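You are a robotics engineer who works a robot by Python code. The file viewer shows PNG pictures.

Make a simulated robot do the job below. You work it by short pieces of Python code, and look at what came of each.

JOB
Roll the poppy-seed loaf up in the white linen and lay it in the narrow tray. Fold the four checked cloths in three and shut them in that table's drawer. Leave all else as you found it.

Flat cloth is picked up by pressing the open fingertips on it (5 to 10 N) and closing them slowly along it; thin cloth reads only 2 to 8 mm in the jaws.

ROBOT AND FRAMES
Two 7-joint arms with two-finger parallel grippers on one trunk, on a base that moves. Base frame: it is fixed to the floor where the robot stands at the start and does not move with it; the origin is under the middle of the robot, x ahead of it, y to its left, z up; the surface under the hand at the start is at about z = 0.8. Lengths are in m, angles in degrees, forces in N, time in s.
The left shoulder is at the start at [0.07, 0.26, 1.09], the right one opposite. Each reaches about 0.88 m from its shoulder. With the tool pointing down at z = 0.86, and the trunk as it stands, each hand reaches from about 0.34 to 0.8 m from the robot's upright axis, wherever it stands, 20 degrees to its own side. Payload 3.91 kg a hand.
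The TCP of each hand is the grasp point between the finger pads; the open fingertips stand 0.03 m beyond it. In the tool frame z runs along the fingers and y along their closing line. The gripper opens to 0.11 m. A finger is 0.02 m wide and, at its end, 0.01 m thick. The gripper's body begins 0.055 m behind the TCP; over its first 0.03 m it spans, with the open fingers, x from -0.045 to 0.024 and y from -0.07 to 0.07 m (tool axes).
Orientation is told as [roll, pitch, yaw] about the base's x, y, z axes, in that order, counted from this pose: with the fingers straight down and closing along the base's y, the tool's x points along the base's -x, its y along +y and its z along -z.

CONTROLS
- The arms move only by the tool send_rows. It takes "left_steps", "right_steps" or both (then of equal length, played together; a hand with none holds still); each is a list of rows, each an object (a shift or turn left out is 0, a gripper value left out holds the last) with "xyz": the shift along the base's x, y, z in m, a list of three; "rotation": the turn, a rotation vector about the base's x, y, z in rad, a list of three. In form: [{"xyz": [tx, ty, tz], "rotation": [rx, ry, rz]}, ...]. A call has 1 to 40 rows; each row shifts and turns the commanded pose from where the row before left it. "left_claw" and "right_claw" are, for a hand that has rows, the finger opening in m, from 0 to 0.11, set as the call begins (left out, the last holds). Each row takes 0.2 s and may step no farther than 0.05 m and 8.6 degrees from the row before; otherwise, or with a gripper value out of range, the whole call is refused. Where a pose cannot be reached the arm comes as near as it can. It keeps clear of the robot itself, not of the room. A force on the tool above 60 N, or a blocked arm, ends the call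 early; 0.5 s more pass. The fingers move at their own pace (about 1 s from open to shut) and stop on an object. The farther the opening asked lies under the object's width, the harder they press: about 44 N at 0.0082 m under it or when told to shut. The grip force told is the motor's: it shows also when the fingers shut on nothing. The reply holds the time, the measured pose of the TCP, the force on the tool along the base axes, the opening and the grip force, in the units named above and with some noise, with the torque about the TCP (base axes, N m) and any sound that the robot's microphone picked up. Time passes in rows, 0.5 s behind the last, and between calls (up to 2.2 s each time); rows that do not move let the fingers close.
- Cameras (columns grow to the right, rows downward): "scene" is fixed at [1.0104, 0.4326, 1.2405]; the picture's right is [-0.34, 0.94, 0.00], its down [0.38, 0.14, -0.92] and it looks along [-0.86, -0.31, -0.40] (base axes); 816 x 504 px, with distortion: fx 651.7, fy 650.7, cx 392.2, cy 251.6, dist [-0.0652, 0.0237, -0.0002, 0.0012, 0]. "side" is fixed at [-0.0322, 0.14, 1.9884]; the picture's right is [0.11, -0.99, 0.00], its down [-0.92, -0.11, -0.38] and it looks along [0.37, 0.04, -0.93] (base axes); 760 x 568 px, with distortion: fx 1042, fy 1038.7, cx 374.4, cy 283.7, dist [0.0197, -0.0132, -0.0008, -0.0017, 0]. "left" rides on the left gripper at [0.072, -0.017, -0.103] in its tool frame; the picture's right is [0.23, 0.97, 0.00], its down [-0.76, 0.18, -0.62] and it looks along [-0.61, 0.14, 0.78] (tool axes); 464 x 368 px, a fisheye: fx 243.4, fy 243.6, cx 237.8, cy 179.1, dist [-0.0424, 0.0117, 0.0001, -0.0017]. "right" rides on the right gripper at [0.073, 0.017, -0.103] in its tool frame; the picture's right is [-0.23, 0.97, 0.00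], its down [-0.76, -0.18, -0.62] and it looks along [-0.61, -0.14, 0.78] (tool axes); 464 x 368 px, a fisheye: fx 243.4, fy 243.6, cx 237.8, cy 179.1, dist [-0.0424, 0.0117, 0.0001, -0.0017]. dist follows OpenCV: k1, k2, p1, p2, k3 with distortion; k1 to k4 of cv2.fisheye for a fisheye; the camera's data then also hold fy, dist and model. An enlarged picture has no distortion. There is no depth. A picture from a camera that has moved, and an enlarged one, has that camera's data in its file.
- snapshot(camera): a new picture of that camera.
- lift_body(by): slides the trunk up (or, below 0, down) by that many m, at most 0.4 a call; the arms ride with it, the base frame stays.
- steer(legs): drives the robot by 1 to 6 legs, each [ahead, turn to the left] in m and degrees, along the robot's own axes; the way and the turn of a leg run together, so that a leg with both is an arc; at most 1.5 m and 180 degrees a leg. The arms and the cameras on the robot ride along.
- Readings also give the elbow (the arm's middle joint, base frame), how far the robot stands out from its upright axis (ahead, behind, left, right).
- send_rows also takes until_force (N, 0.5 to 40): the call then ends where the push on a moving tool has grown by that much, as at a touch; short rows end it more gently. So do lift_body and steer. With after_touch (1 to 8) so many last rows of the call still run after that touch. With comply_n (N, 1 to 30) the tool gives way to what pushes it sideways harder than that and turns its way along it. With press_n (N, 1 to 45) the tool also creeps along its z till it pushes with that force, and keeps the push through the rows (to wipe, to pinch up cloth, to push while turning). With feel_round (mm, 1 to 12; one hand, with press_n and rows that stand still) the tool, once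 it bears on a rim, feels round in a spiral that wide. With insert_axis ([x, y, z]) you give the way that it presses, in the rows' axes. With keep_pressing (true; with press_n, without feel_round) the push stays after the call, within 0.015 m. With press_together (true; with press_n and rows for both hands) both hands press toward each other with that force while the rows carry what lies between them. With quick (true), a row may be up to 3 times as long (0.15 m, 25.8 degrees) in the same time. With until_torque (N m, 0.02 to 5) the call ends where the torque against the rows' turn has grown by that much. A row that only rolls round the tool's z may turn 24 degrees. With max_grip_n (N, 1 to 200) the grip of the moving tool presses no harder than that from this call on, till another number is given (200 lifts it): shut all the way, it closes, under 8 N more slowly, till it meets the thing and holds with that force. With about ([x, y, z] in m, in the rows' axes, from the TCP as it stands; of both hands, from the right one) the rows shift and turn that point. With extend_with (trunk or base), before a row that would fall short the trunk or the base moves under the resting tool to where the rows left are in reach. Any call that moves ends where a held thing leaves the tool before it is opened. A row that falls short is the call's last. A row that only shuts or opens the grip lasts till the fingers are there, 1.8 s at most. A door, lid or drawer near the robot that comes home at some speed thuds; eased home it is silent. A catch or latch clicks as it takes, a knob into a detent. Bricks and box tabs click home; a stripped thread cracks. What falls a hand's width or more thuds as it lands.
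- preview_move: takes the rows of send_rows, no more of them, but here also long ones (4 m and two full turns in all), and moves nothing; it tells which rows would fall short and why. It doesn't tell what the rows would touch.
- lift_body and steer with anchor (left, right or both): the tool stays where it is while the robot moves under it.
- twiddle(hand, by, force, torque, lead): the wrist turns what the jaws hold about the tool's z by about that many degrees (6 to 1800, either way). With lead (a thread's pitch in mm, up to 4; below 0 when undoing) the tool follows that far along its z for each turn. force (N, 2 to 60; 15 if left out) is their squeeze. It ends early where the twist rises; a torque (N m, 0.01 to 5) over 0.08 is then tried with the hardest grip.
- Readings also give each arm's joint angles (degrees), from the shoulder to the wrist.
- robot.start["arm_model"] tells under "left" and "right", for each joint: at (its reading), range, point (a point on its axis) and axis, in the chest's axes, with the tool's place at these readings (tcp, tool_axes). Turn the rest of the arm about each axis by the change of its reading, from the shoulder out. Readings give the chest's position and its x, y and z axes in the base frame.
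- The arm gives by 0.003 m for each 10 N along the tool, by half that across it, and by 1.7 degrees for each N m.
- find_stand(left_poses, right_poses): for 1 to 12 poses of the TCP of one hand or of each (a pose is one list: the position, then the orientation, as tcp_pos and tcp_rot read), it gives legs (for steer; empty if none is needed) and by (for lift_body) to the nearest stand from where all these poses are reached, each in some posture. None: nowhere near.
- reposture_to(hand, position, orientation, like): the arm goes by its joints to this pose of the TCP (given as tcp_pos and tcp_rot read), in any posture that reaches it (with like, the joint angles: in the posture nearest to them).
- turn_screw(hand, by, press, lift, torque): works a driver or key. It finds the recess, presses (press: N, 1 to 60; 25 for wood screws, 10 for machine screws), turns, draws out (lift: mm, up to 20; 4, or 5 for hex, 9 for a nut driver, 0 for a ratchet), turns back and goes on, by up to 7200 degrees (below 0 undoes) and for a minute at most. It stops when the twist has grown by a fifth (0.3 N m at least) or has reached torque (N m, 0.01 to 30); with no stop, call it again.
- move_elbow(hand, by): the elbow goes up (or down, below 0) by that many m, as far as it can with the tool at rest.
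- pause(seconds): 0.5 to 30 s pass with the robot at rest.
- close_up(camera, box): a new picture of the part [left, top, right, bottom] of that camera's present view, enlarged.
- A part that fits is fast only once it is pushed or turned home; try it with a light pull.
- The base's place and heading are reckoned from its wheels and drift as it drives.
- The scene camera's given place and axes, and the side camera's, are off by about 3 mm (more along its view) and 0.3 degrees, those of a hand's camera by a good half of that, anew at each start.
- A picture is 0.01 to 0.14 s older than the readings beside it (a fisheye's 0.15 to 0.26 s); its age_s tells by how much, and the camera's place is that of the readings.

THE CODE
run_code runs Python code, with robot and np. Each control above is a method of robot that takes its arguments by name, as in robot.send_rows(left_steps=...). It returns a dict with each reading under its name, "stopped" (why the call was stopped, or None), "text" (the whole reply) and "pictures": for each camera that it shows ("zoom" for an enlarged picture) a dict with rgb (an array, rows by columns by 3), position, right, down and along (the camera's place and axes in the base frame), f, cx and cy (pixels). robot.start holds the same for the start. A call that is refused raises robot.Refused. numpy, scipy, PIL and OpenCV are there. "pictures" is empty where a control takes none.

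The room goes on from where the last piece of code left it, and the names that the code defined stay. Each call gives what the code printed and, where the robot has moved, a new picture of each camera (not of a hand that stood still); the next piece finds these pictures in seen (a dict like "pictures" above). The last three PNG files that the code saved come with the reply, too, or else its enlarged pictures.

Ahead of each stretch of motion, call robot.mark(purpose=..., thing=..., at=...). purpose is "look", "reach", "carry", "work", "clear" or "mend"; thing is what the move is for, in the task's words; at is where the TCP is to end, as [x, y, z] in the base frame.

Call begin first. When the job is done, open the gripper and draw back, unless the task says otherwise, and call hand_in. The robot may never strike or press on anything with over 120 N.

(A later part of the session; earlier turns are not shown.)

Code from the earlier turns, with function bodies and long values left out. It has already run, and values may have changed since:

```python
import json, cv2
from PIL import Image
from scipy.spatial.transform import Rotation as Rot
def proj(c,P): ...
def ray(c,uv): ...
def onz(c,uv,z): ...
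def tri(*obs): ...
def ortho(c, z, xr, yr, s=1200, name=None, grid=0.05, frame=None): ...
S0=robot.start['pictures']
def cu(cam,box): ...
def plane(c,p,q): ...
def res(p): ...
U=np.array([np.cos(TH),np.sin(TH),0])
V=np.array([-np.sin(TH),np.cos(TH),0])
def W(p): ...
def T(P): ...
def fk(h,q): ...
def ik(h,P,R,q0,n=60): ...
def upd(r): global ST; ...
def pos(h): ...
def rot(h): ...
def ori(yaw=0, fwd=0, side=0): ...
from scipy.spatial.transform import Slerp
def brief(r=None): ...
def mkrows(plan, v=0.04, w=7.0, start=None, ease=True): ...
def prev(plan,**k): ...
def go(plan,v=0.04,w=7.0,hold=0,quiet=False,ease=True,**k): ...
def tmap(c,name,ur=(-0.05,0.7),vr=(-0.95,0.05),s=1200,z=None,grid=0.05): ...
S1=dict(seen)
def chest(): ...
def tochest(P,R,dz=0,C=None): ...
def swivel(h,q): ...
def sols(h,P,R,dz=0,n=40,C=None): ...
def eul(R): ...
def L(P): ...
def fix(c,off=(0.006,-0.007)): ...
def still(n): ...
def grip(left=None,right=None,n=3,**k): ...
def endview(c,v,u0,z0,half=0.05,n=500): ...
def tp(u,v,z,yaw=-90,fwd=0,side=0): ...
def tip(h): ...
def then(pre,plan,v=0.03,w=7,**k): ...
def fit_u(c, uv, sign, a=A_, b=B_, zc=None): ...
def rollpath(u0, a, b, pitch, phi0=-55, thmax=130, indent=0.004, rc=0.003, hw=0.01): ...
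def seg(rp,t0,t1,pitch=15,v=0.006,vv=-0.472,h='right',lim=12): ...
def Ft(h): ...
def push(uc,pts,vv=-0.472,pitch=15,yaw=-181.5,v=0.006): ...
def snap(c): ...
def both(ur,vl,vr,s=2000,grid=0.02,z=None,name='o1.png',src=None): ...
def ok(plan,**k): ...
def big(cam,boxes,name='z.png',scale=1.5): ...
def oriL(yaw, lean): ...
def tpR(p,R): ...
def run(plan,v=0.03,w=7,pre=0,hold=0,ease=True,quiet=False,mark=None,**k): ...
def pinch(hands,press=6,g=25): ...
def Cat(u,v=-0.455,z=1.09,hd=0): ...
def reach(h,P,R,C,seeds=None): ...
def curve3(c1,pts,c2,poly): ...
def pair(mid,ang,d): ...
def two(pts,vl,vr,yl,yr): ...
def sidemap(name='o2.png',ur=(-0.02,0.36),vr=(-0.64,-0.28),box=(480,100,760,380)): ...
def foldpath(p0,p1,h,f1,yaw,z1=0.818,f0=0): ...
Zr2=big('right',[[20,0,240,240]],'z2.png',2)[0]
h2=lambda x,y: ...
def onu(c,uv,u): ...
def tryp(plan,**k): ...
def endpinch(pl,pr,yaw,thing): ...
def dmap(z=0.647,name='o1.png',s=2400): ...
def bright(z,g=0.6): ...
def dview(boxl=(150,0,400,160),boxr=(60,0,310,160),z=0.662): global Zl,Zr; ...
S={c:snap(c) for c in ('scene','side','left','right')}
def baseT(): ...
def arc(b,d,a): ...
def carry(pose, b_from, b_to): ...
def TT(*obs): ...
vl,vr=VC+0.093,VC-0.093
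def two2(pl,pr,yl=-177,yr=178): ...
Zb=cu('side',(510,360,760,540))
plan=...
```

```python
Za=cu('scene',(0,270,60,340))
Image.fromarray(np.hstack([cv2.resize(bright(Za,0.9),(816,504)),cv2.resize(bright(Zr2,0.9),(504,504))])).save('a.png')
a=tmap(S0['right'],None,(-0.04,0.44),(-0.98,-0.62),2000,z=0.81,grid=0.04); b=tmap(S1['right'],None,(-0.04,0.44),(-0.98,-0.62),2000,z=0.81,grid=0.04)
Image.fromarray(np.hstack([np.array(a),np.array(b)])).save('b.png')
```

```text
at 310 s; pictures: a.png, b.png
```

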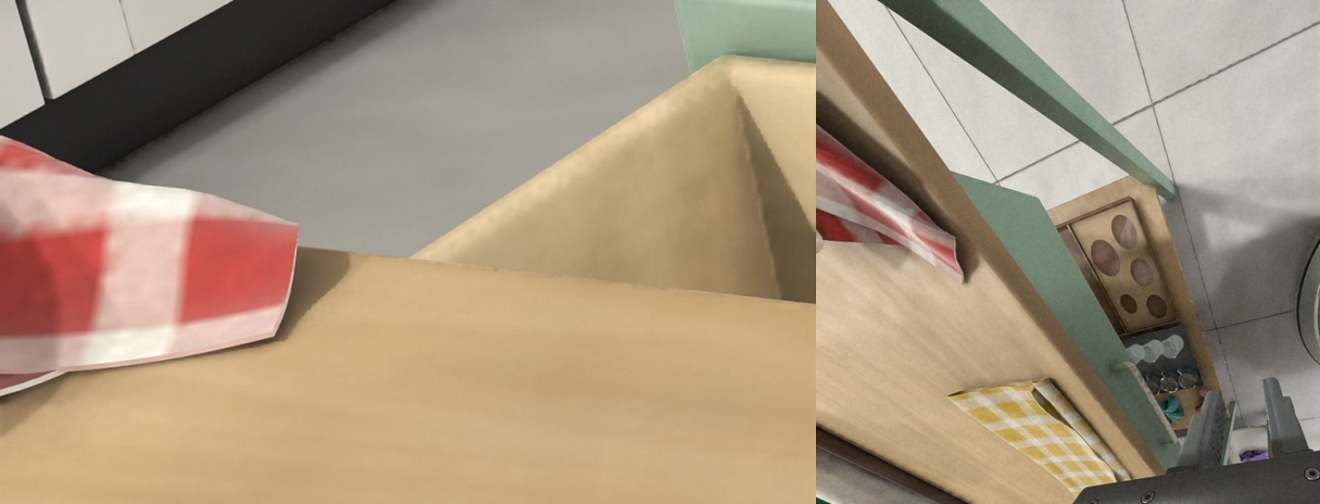

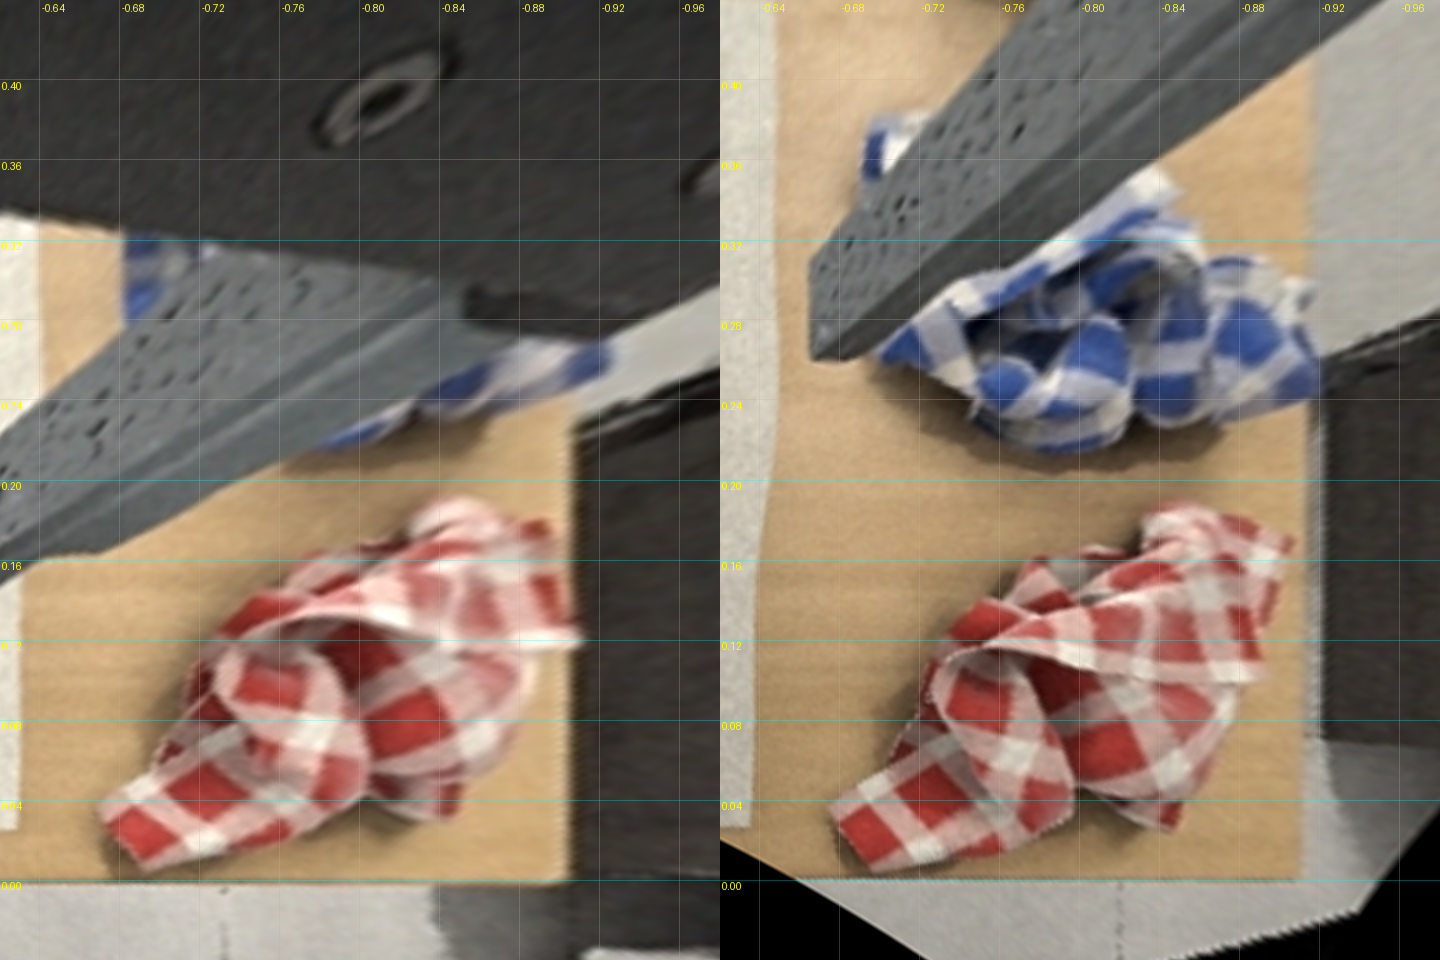

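```python
b0=baseT(); C0=Cat(b0[0],b0[1],1.19,b0[2])
for nm,R in [('-90,side-45',ori(-90,0,-45)),('-120',oriL(-120,-45)),('-135',oriL(-135,-40)),('-270',oriL(-270,55)),('-240',oriL(-240,55)),('-210',oriL(-210,55)),('-180',oriL(-180,55))]:
    print(nm,[reach('left',*tpR(p,R),C0) for p in ([0.0,-0.20,1.03],[0.03,-0.38,1.0])])
for y in (90,135,180,240,270):
    print(y,[(l,reach('right',*tpR([0.04,-0.46,1.25],oriL(y,l)),C0)) for l in (-40,0,40,58)])
print(proj(S['side'],W([[0.04,-0.40,1.0],[0.04,-0.50,1.0],[0.04,-0.46,1.25],[0.04,-0.46,0.8]])),proj(S['scene'],W([[0.04,-0.40,1.0],[0.04,-0.50,1.0],[0.04,-0.46,1.25],[0.04,-0.46,0.8]])))
```

```text
-90,side-45 [(np.float64(27.3), array([101.,  58., -96., 100., -57.,  37.,  56.])), (np.float64(32.3), array([ 91.,  36., -87.,  98., -52.,  21.,  70.]))]
-120 [(np.float64(13.0), array([ 110.,   38., -117.,   76.,  -71.,   63.,   12.])), (np.float64(17.8), array([ 98.,  22., -99.,  71., -66.,  50.,  30.]))]
-135 [(np.float64(12.0), array([ 116.,   25., -135.,   70.,  -72.,   73.,   -7.])), (np.float64(12.3), array([ 105.,    9., -116.,   58.,  -72.,   65.,    8.]))]
-270 [(np.float64(33.4), array([ 108.,   60., -114.,  100.,  -35.,   45., -119.])), (np.float64(32.9), array([ 102.,   39., -114.,  100.,  -19.,   28., -103.]))]
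-240 [(np.float64(23.1), array([ 103.,   71., -104.,  121.,  -31.,   10.,  -94.])), (np.float64(24.3), array([  94.,   44., -101.,  120.,  -27.,  -13.,  -82.]))]
-210 [(np.float64(6.0), array([ 108.,   67., -108.,  138.,  -37.,  -29.,  -62.])), (np.float64(13.7), array([ 101.,   30., -105.,  130.,  -50.,  -49.,  -33.]))]
-180 [None, (np.float64(11.8), array([ 124.,  -11., -131.,  127.,  -72.,  -38.,   49.]))]
90 [(-40, (np.float64(12.0), array([119.,  18., -83.,  73., -72.,  41.,  75.]))), (0, None), (40, None), (58, None)]
135 [(-40, (np.float64(11.8), array([ 127.,   -3., -135.,   43.,  -31.,  103.,   49.]))), (0, None), (40, None), (58, None)]
180 [(-40, None), (0, None), (40, (np.float64(12.0), array([ 144.,    0., -107.,   94.,  -72.,   13.,    4.]))), (58, (np.float64(12.0), array([ 147.,   -2., -109.,  109.,  -72.,   -7.,   20.])))]
240 [(-40, None), (0, None), (40, (np.float64(18.0), array([123.,  22., -84.,  93., -66.,  19., -64.]))), (58, (np.float64(35.3), array([119.,  33., -87., 109., -45.,   5., -59.])))]
270 [(-40, None), (0, None), (40, (np.float64(34.7), array([ 128.,   20., -102.,   79.,  -49.,   49.,  -93.]))), (58, (np.float64(46.2), array([115.,  31., -91.,  89., -38.,  40., -88.])))]
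[[625.3133 256.9661]
 [721.7782 254.5838]
 [768.0049 132.1993]
 [637.8429 321.5402]] [[161.8574 193.211 ]
 [ 87.9704 188.1002]
 [ 79.9371 -35.6799]
 [142.573  334.8053]]
at 310 s; pictures: none, as the robot has not moved
```

```python
plan={'right':[tp(-0.02,-0.665,0.895,170,4),tp(0.042,-0.685,0.868,163,5)],'left':[tp(-0.07,-0.24,0.95,-140,0,-20),tp(-0.02,-0.17,1.02,-95,0,-42)]}
r=run(plan,v=0.04,w=8,left_claw=0.03,right_claw=0.028,mark=('reach','red checked cloth'))
Zr=cu('right',(150,0,400,170)); Image.fromarray(Zr['rgb']).resize((1000,1000),Image.LANCZOS).save('a.png')
tmap(Zr,'b.png',(-0.02,0.13),(-0.80,-0.64),6000,z=0.808,grid=0.01)
```

```text
t=313.1 right: tip[ 0.0417 -0.6845  0.867 ] F[ 0.1 -0.1  0.3] open 0.0286 grip 0.0 q[ 102   27 -119   96  -64    3   -5]
 t=313.1 left: tip[-0.0203 -0.1699  1.0202] F[-2.1 -0.5  1.1] open 0.0295 grip 0.0 q[ 105   62 -102  103  -57   36   49]
at 313 s; pictures: scene, right, left, side, a.png, b.png
```

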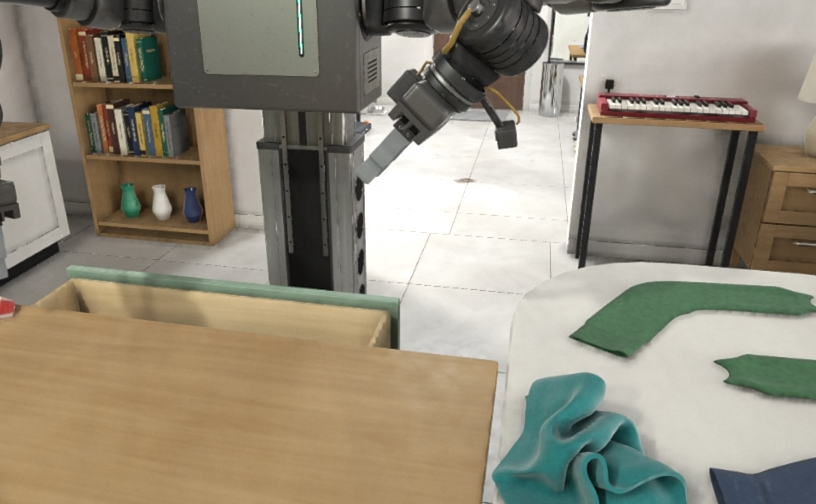

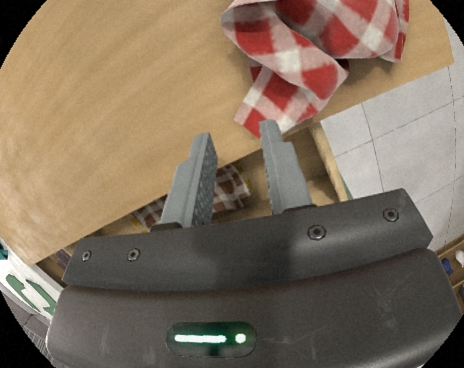

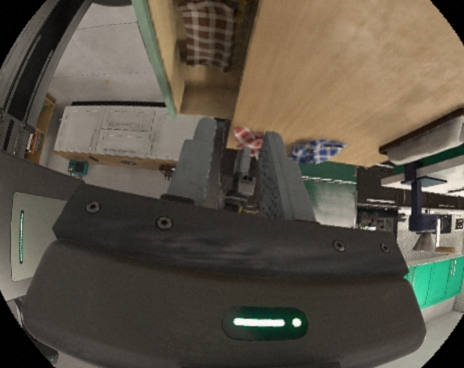

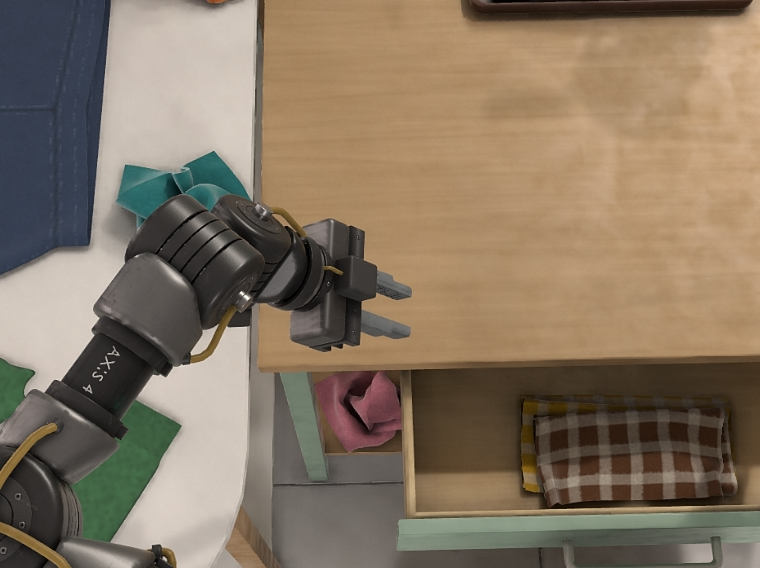

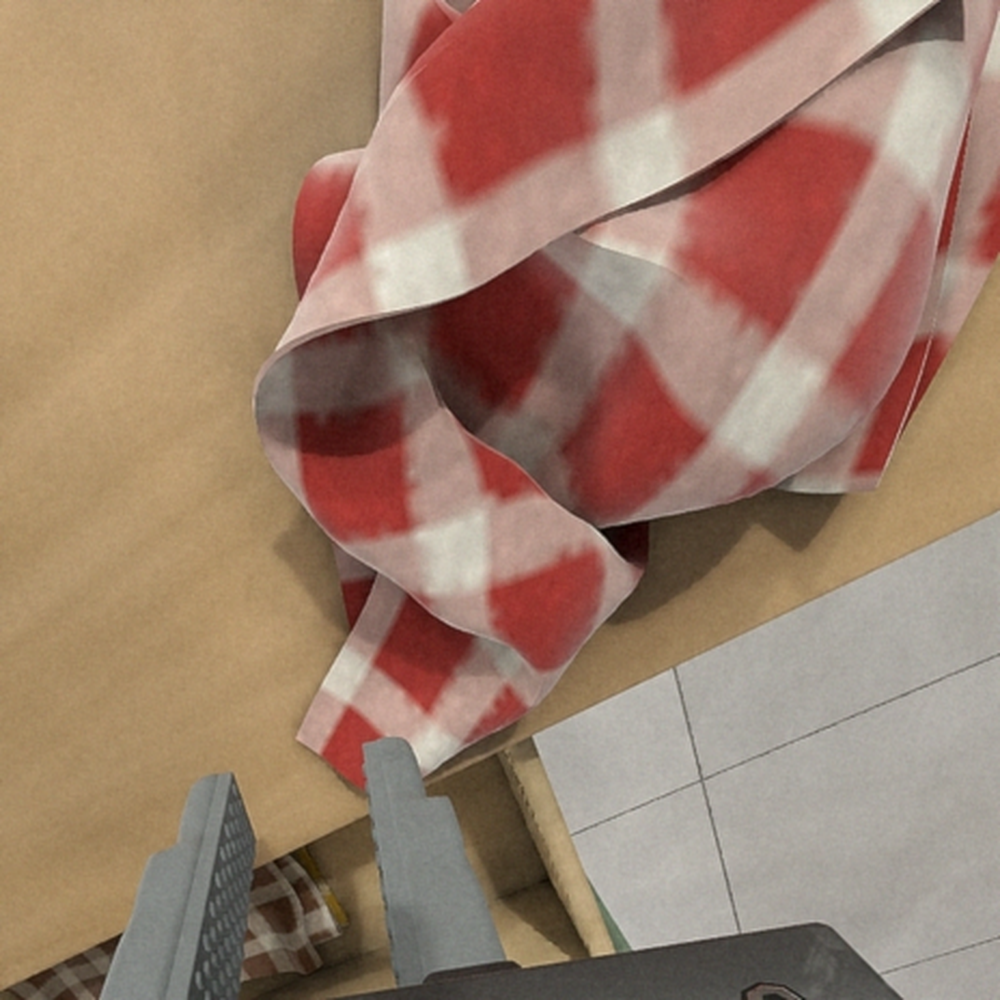

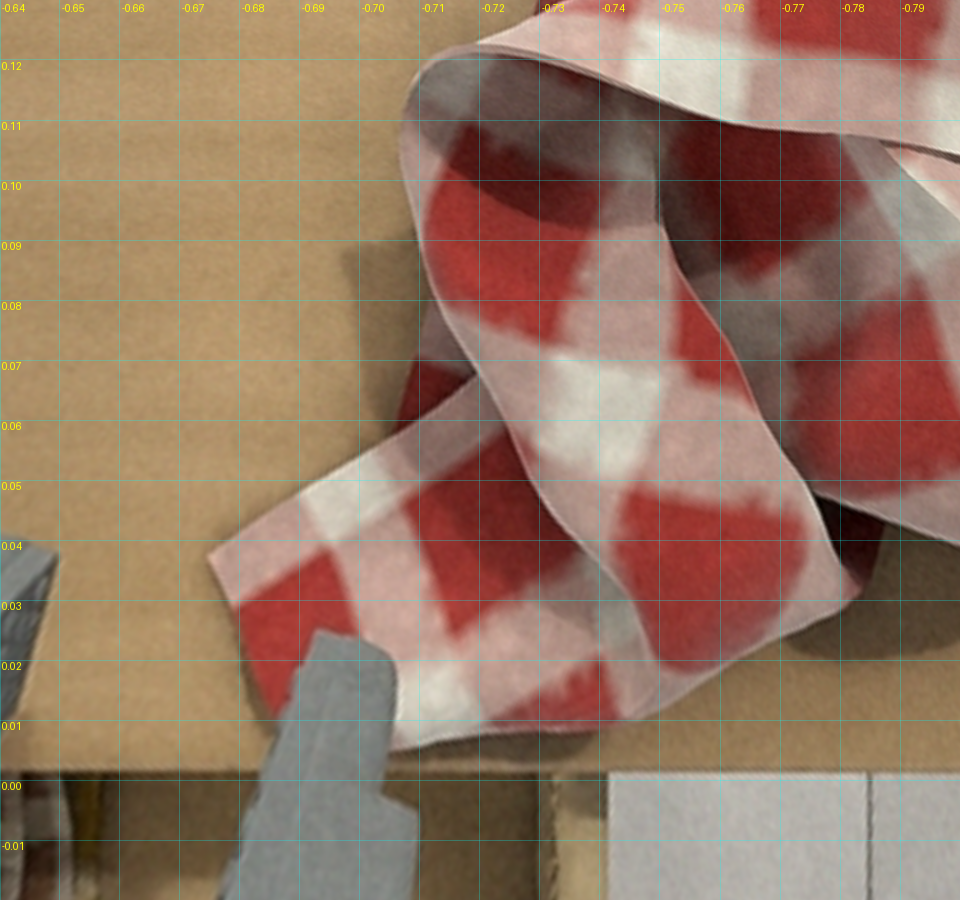

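```python
c=np.array([0.0365,-0.675]); e=np.array([-0.26,-0.965]); m=c+0.012*e
r=run({'right':[tp(m[0],m[1],0.83,165,0),tp(m[0],m[1],0.808,165,0)]},v=[0.025,0.011],right_claw=0.032,mark=('reach','red checked cloth'))
Z0=cu('right',(150,40,330,200))
if r:
    robot.mark(purpose='work',thing='red checked cloth',at=L(pos('right')))
    pinch(['right'])
Zr=cu('right',(150,40,330,200)); Image.fromarray(np.hstack([Z0['rgb'],Zr['rgb']])).resize((1600,800),Image.LANCZOS).save('a.png')
```

```text
t=314.5 right: tip[ 0.033  -0.6863  0.8083] F[0.2 0.1 0.4] open 0.0325 grip 0.1 q[  96   25 -121   89  -61    6  -11]
pressed [(array([ 0.0335, -0.6864,  0.803 ]), array([-0.1, -0.2,  3.4]))]
shut [(array([ 0.0336, -0.6863,  0.803 ]), array([ 0. , -0.6,  5.6]), 0.001, 43.7)] None
at 318 s; pictures: scene, right, side, a.png
```

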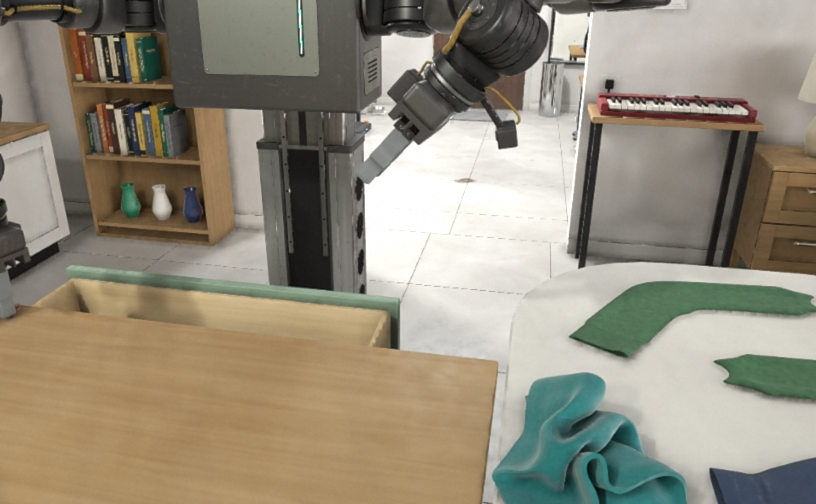

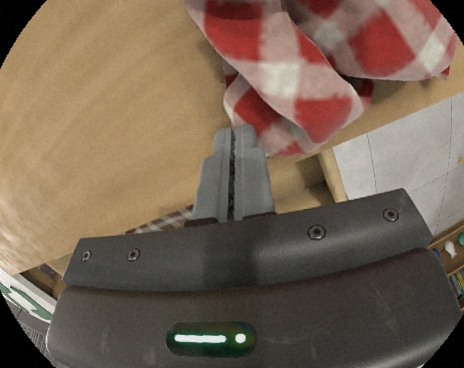

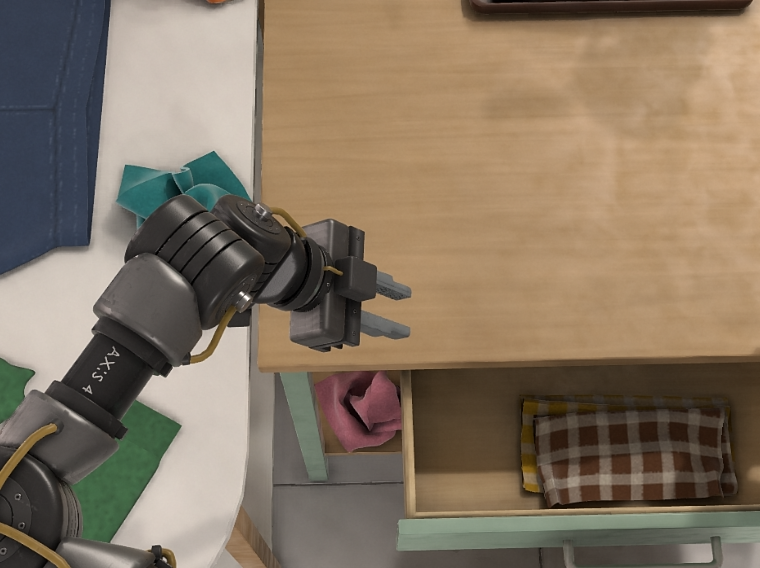

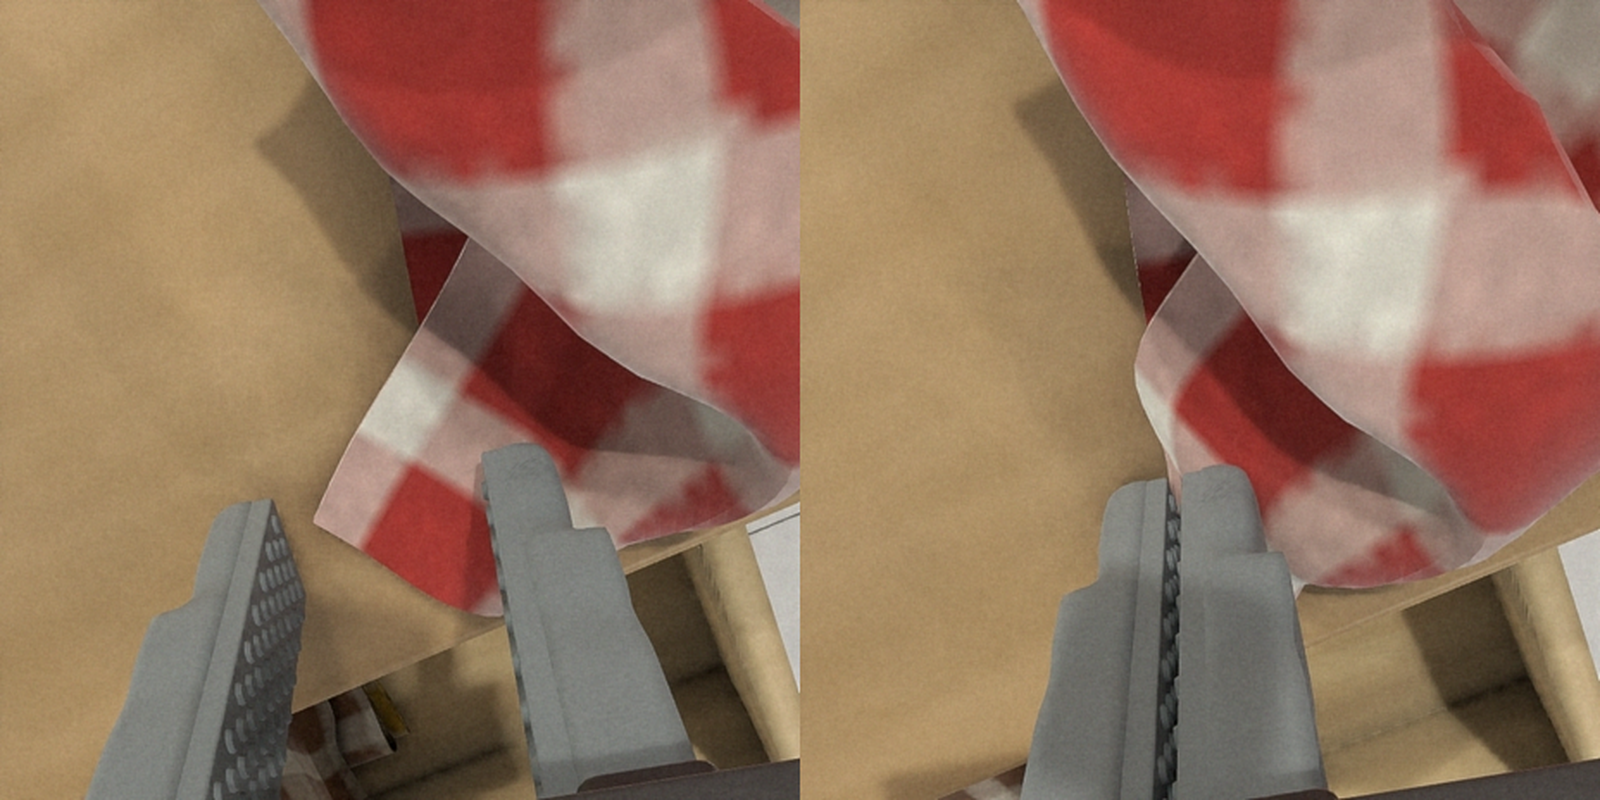

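```python
plan={'right':[tpR([0.045,-0.69,0.88],oriL(167,3)),tpR([0.075,-0.64,1.05],oriL(174,18)),tpR([0.075,-0.53,1.19],oriL(180,36)),tpR([0.06,-0.46,1.265],oriL(184,48))]}
r=run(plan,v=0.03,hold=2,mark=('carry','red checked cloth'))
Za=cu('scene',(0,0,260,370)); Zb=cu('side',(540,80,760,380))
Image.fromarray(Za['rgb']).resize((1632,1008),Image.LANCZOS).save('a.png'); Image.fromarray(Zb['rgb']).resize((1140,852),Image.LANCZOS).save('b.png')
Zl=cu('left',(120,20,360,220)); Image.fromarray(bright(Zl,0.7)).resize((900,900),Image.LANCZOS).save('c.png')
```

```text
t=322.2 right: tip[ 0.0598 -0.4598  1.2619] F[ 0.6 -0.1 -0.2] open 0.0007 grip 44.6 q[ 144    3 -108   99  -69    3    3]
at 324 s; pictures: scene, right, side, a.png, b.png, c.png
```

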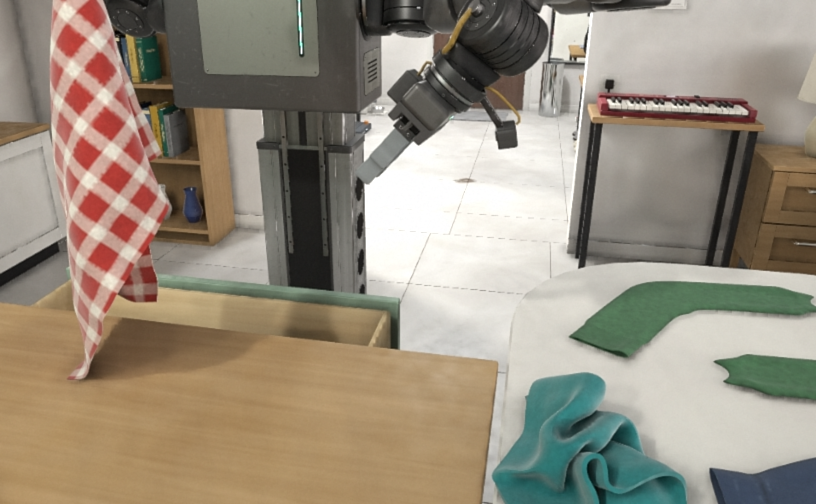

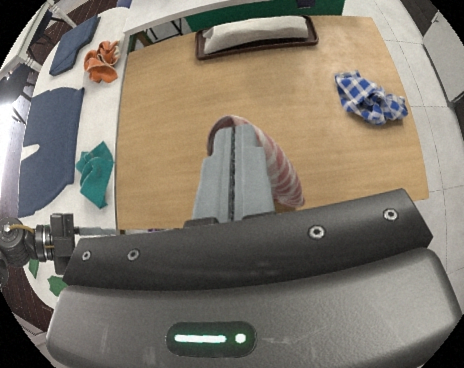

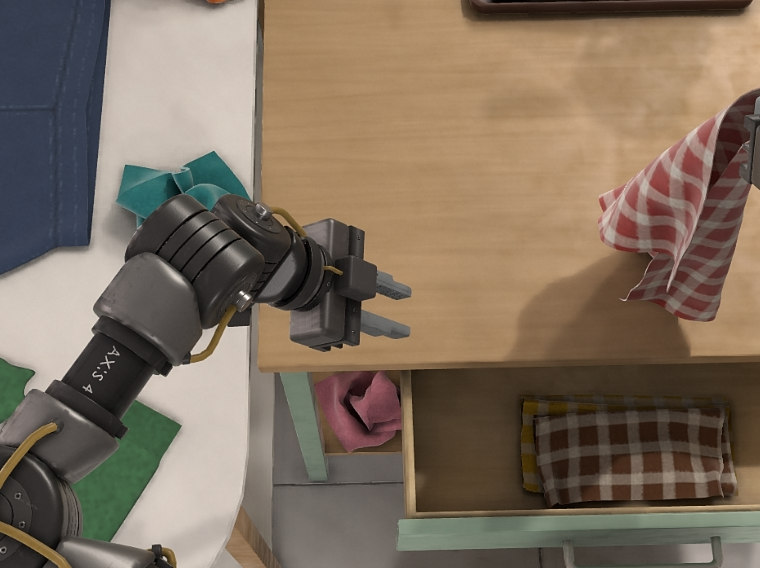

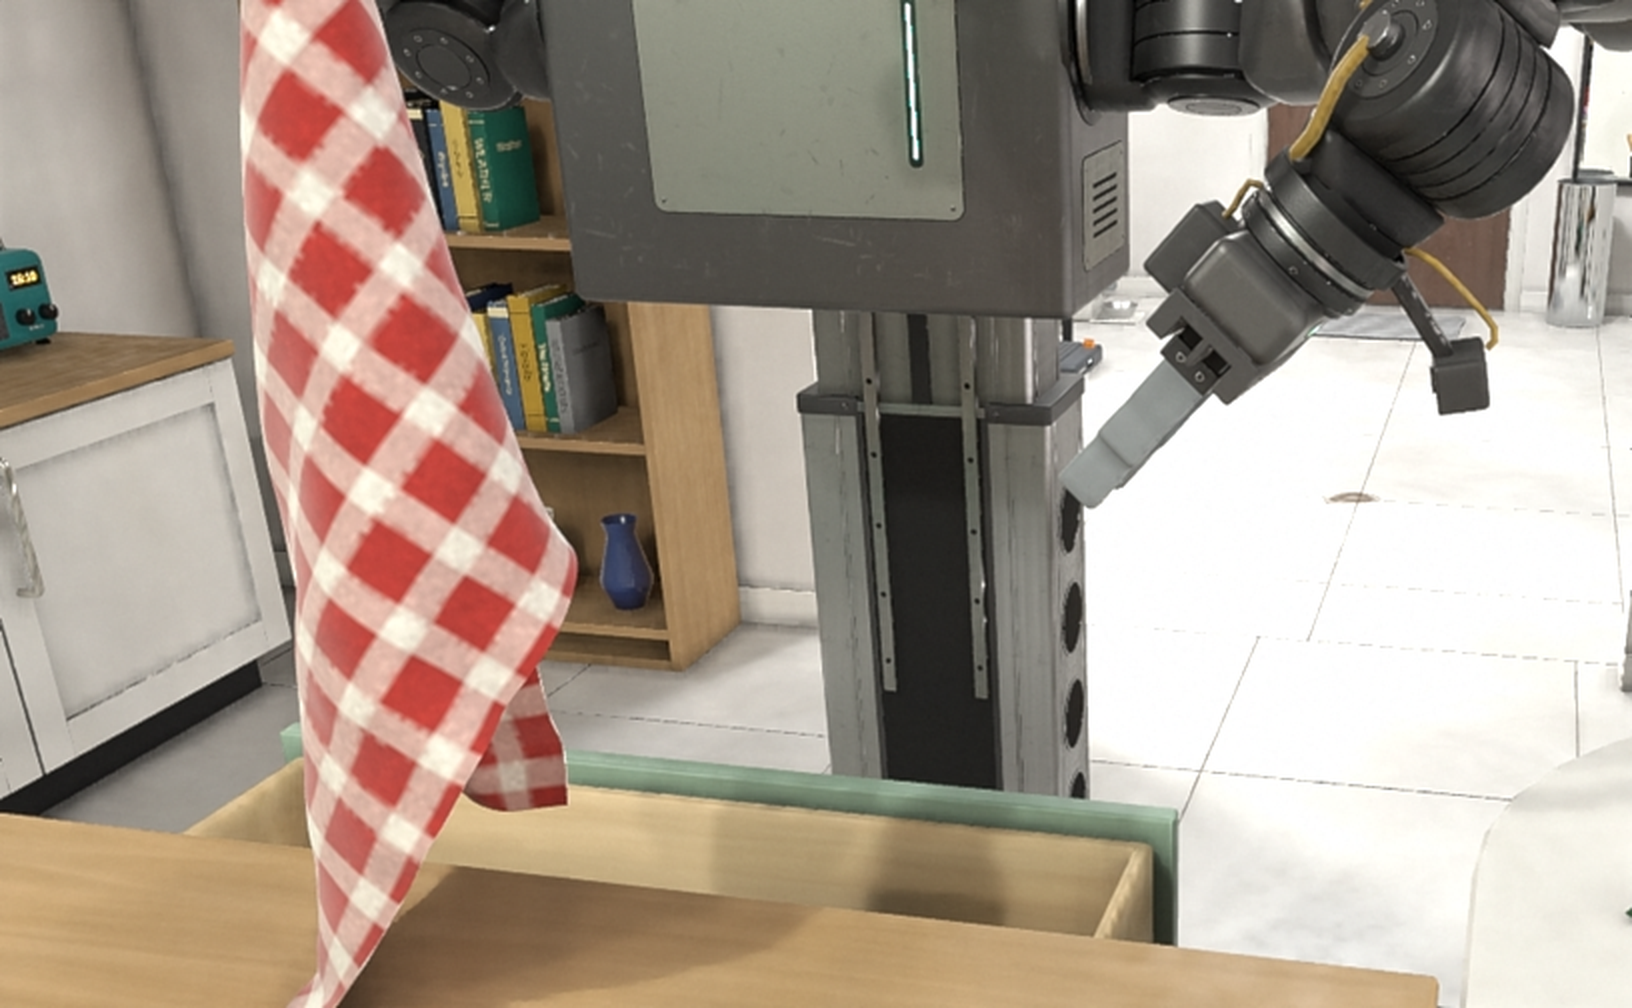

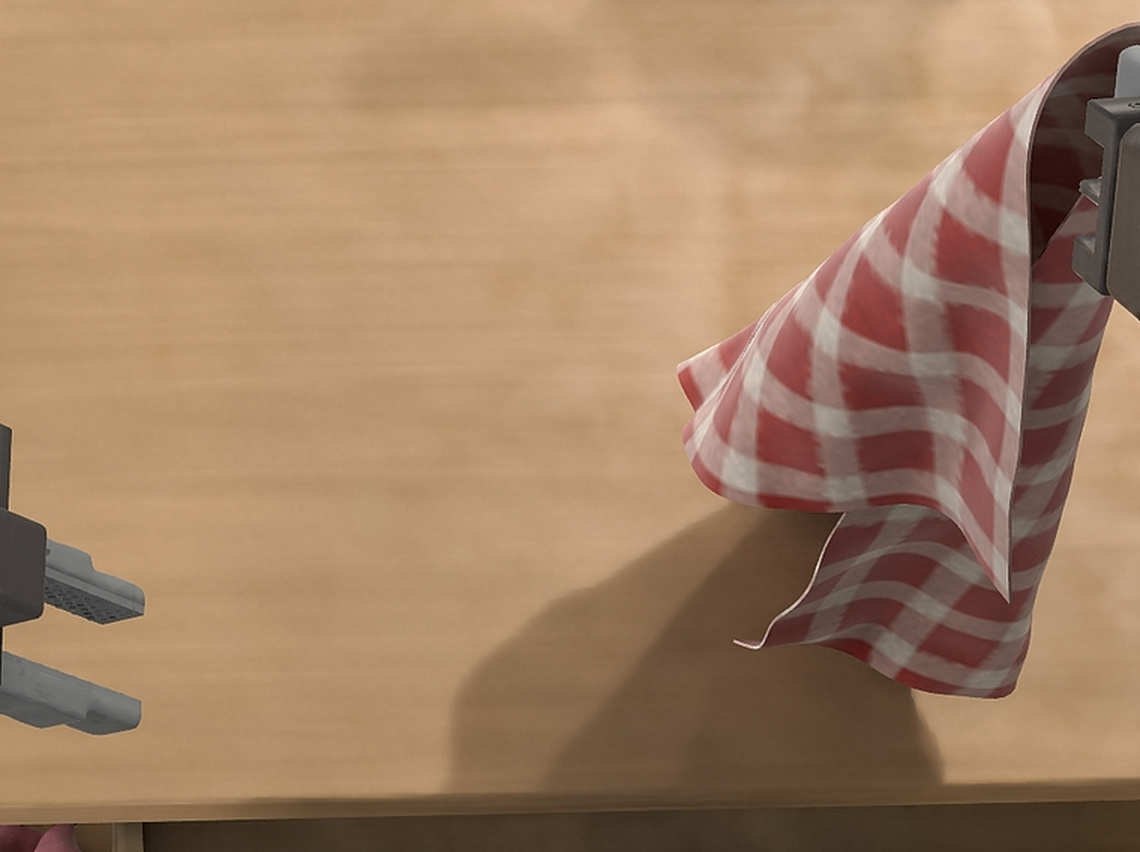

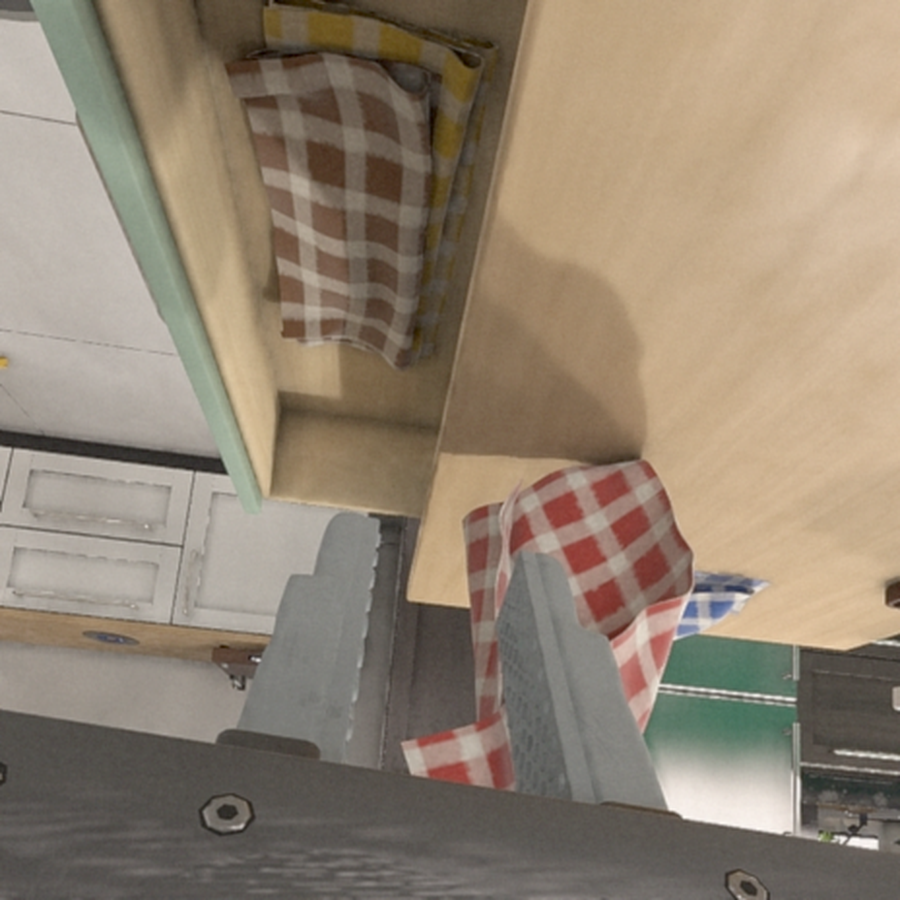

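```python
k=464/900
print('short nb',TT((fix(Zb),(1008/1.5,601/1.5)),(Zl,(402*k,744*k))))
print('long nb',TT((fix(Zb),(735/1.5,642/1.5)),(fix(Za),(567/2,803/2))))
print('bulge',TT((fix(Zb),(688/1.5,455/1.5)),(fix(Za),(577/2,580/2))))
Zb2=cu('side',(620,190,740,310)); Image.fromarray(Zb2['rgb']).resize((1140,852),Image.LANCZOS).save('b.png')
Zl2=cu('left',(190,130,320,230)); Image.fromarray(bright(Zl2,0.7)).resize((900,900),Image.LANCZOS).save('c.png')
Za2=cu('scene',(100,60,220,240)); Image.fromarray(Za2['rgb']).resize((1224,756),Image.LANCZOS).save('a.png')
```

```text
short nb (array([-0.0101, -0.4826,  1.034 ]), [0.0017, 0.0017])
long nb (array([ 0.0407, -0.4257,  0.8619]), [0.0058, 0.0058])
bulge (array([ 0.0685, -0.385 ,  0.9878]), [0.0046, 0.0046])
at 327 s; pictures: b.png, c.png, a.png
```

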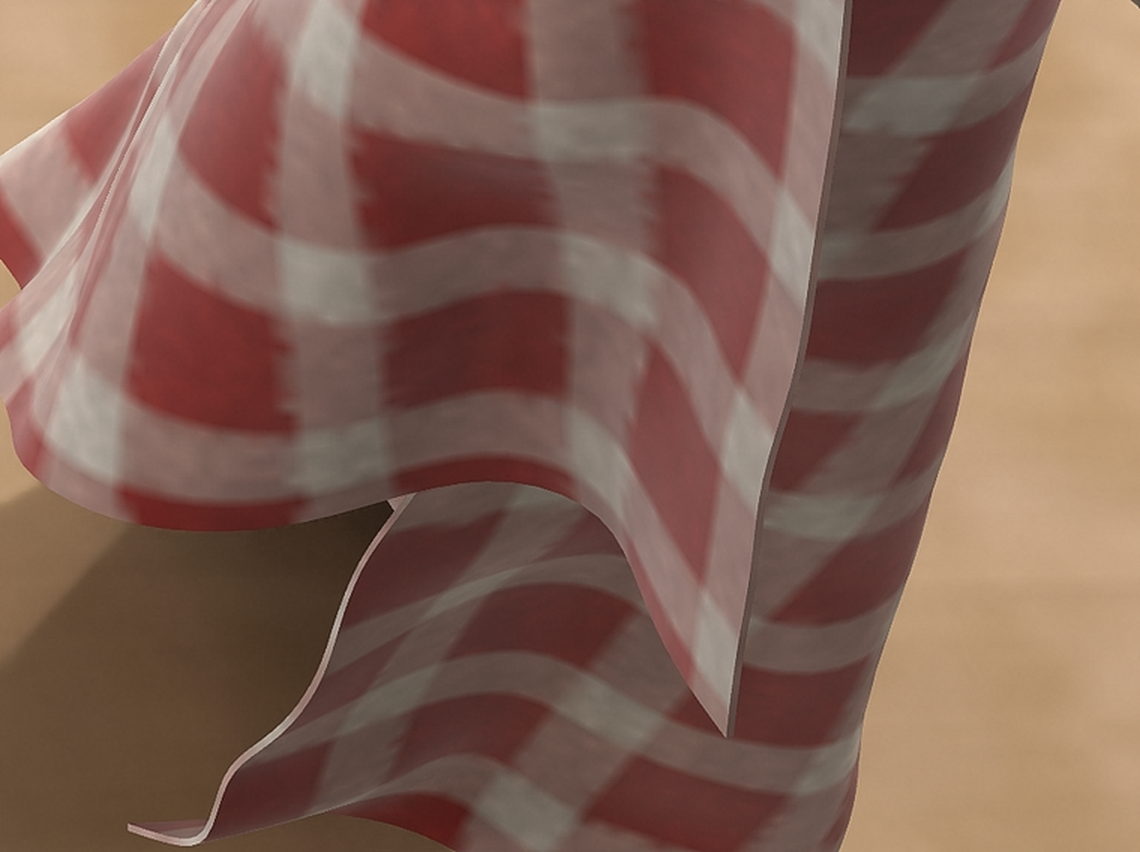

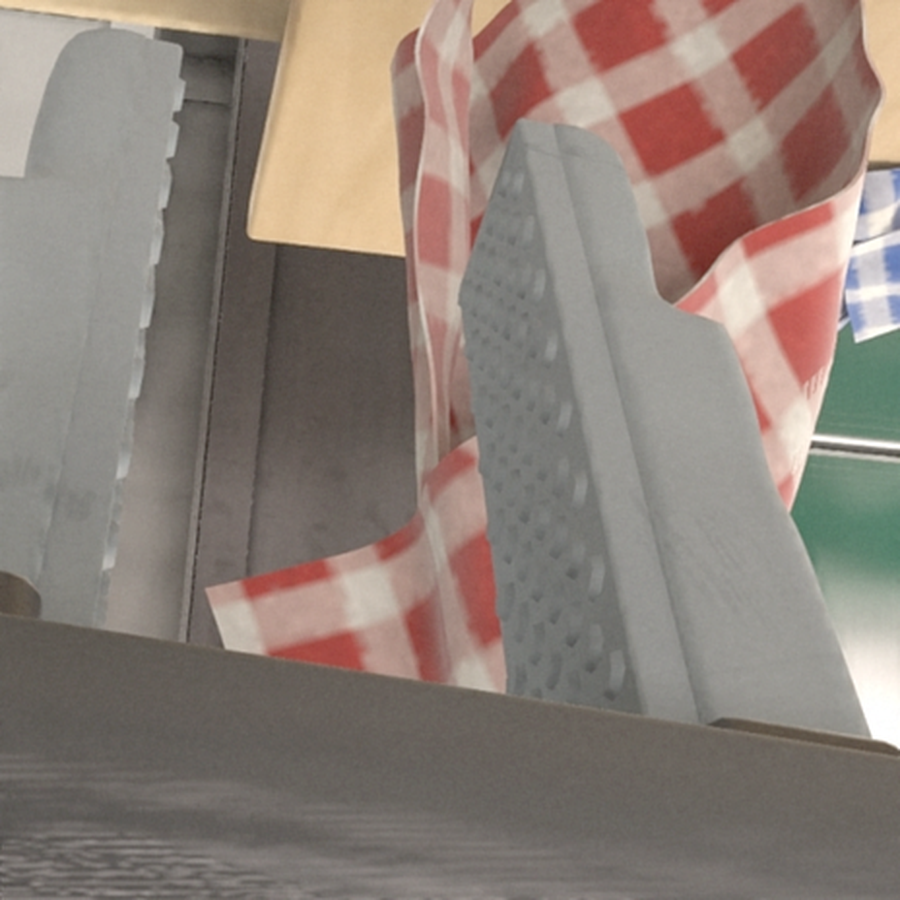

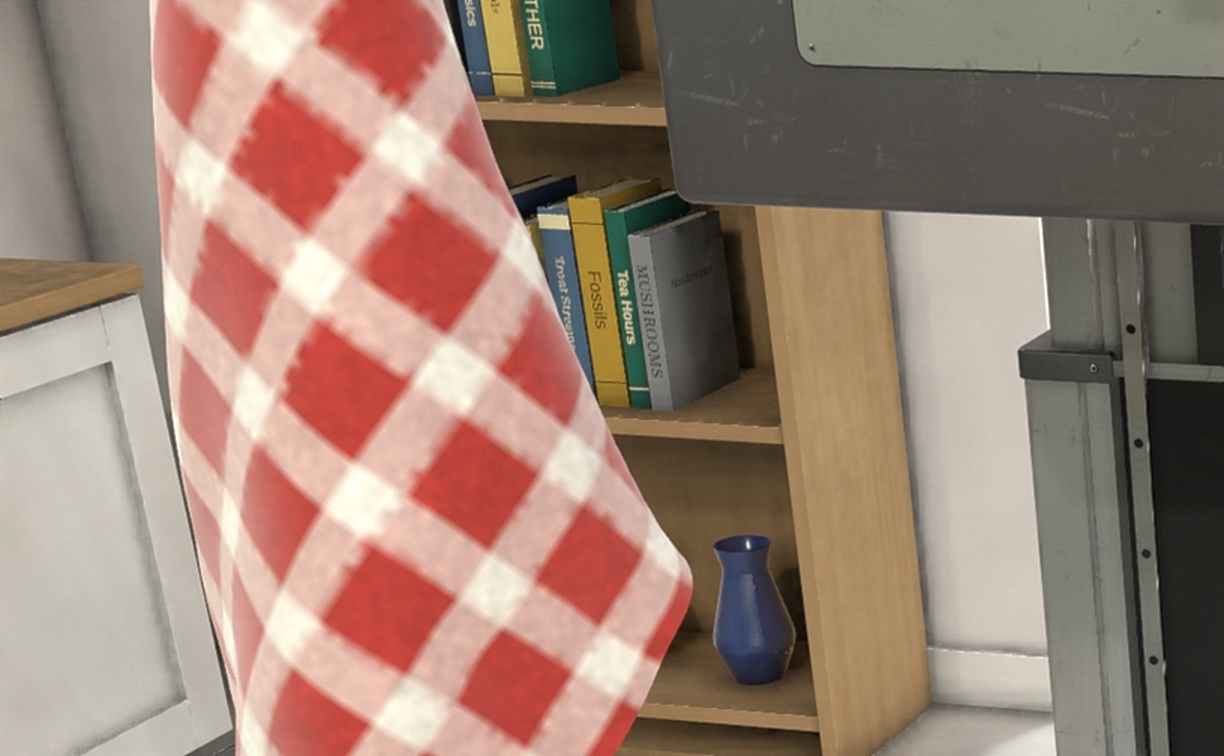

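```python
k=464/900; F=fix(Zb2)
c0,e=TT((F,(730/1.5,737/1.5)),(Zl2,(205*k,589*k))); print(c0,e)
c1,e=TT((F,(622/1.5,545/1.5)),(Zl2,(352*k,553*k))); print(c1,e,np.linalg.norm(c1-c0))
c2,e=TT((F,(345/1.5,513/1.5)),(Zl2,(455*k,450*k))); print(c2,e,np.linalg.norm(c2-c1))
el=(c1-c0)/np.linalg.norm(c1-c0)
o,d=ray(F,(768/1.5,470/1.5)); o=T(o); d=np.array([d@U,d@V,d[2]])
t=-((o-c0)@el)/(d@el); s1=o+t*d; print('short edge pt',s1,np.linalg.norm(s1-c0))
es=(s1-c0)/np.linalg.norm(s1-c0); bis=(es+el)/np.sqrt(2); nrm=np.cross(el,es); print('long',el,'short',es,'bis',bis,'n',nrm,'az',np.degrees(np.arctan2(bis[1],bis[0])))
for cv in (-0.483,-0.40,-0.33,-0.27):
  for cu_ in (0.0,0.06,0.12):
    print(cu_,cv,[(y,l,(lambda r:None if r is None else float(r[0]))(reach('left',*tpR([cu_+0.02,cv+0.01,1.035],oriL(y,l)),C0))) for y,l in ((-155,55),(-170,55),(-185,55),(-170,70),(-200,70))],'R',[(y,(lambda r:None if r is None else float(r[0]))(reach('right',*tpR([cu_+0.07,cv+0.02,1.262],oriL(y,48)),C0))) for y in (184,165,150)])
```

```text
[-0.0166 -0.4667  1.0391] [0.0042, 0.0042]
[ 0.0205 -0.4609  1.0252] [0.0022, 0.0022] 0.0400407292640881
[ 0.0398 -0.4304  0.9984] [0.0003, 0.0003] 0.04495531114340101
short edge pt [ 0.0034 -0.4578  1.0963] 0.06122536870014105
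long [ 0.9266  0.1449 -0.3471] short [0.3271 0.1455 0.9337] bis [0.8865 0.2053 0.4148] n [ 0.1858 -0.9787  0.0874] az 13.039361576696324
0.0 -0.483 [(-155, 55, None), (-170, 55, 0.2), (-185, 55, 7.5), (-170, 70, None), (-200, 70, 1.5)] R [(184, 12.0), (165, 11.9), (150, 1.0)]
0.06 -0.483 [(-155, 55, None), (-170, 55, 3.3), (-185, 55, 12.0), (-170, 70, None), (-200, 70, 21.0)] R [(184, 13.7), (165, 10.4), (150, None)]
0.12 -0.483 [(-155, 55, None), (-170, 55, 7.4), (-185, 55, 16.4), (-170, 70, 0.6), (-200, 70, 25.6)] R [(184, 12.9), (165, 6.3), (150, None)]
0.0 -0.4 [(-155, 55, 0.7), (-170, 55, 6.3), (-185, 55, 12.0), (-170, 70, None), (-200, 70, None)] R [(184, 12.0), (165, 0.0), (150, None)]
0.06 -0.4 [(-155, 55, 3.7), (-170, 55, 11.9), (-185, 55, 12.0), (-170, 70, 0.0), (-200, 70, 18.4)] R [(184, 11.6), (165, None), (150, None)]
0.12 -0.4 [(-155, 55, 6.7), (-170, 55, 12.0), (-185, 55, 24.5), (-170, 70, 7.0), (-200, 70, 24.8)] R [(184, 6.4), (165, None), (150, None)]
0.0 -0.33 [(-155, 55, 6.6), (-170, 55, 11.4), (-185, 55, 6.6), (-170, 70, None), (-200, 70, 2.8)] R [(184, 2.0), (165, None), (150, None)]
0.06 -0.33 [(-155, 55, 11.3), (-170, 55, 11.9), (-185, 55, 14.2), (-170, 70, 1.8), (-200, 70, 14.6)] R [(184, None), (165, None), (150, None)]
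0.12 -0.33 [(-155, 55, 11.9), (-170, 55, 12.0), (-185, 55, 27.1), (-170, 70, 8.2), (-200, 70, 26.4)] R [(184, None), (165, None), (150, None)]
0.0 -0.27 [(-155, 55, 9.1), (-170, 55, 5.9), (-185, 55, 3.2), (-170, 70, None), (-200, 70, 2.4)] R [(184, None), (165, None), (150, None)]
0.06 -0.27 [(-155, 55, 10.2), (-170, 55, 12.0), (-185, 55, 16.4), (-170, 70, None), (-200, 70, 13.7)] R [(184, None), (165, None), (150, None)]
0.12 -0.27 [(-155, 55, 11.9), (-170, 55, 17.0), (-185, 55, 28.1), (-170, 70, 8.5), (-200, 70, 25.5)] R [(184, None), (165, None), (150, None)]
at 327 s; pictures: none, as the robot has not moved
```

```python
RL=oriL(-183,57)
plan={'right':[tpR([0.11,-0.445,1.262],oriL(182,49)),tpR([0.135,-0.435,1.26],oriL(180,50))],'left':[tpR([-0.01,-0.30,1.07],oriL(-205,48)*Rot.from_euler('z',60,degrees=True)),tpR([0.01,-0.43,1.092],RL)]}
Rm=Slerp([0,1],Rot.concatenate([rot('left'),RL]))(0.55); plan['left'][0]=tpR([-0.005,-0.29,1.07],Rm)
print(tryp(plan,v=0.03,w=7))
r=run(plan,v=0.03,w=7,hold=3,left_claw=0.035,mark=('reach','red checked cloth','left'))
Zl=cu('left',(140,10,340,190)); Image.fromarray(bright(Zl,0.7)).resize((900,900),Image.LANCZOS).save('c.png')
Zb=cu('side',(580,100,760,300)); Image.fromarray(Zb['rgb']).resize((1140,852),Image.LANCZOS).save('b.png')
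Za=cu('scene',(0,60,220,260)); Image.fromarray(Za['rgb']).resize((1224,756),Image.LANCZOS).save('a.png')
```

```text
(19, 'every row is in reach')
 t=333.6 right: tip[ 0.135  -0.4351  1.2596] F[ 0.6 -0.2 -0.1] open 0.0007 grip 44.4 q[ 139   -6 -113   78  -67    4   -5]
 t=333.6 left: tip[ 0.0101 -0.43    1.0921] F[-1.8 -1.6 -0.5] open 0.0346 grip 0.1 q[ 137  -11 -120  127  -71  -26   45]
at 334 s; pictures: scene, right, left, side, c.png, b.png, a.png
```

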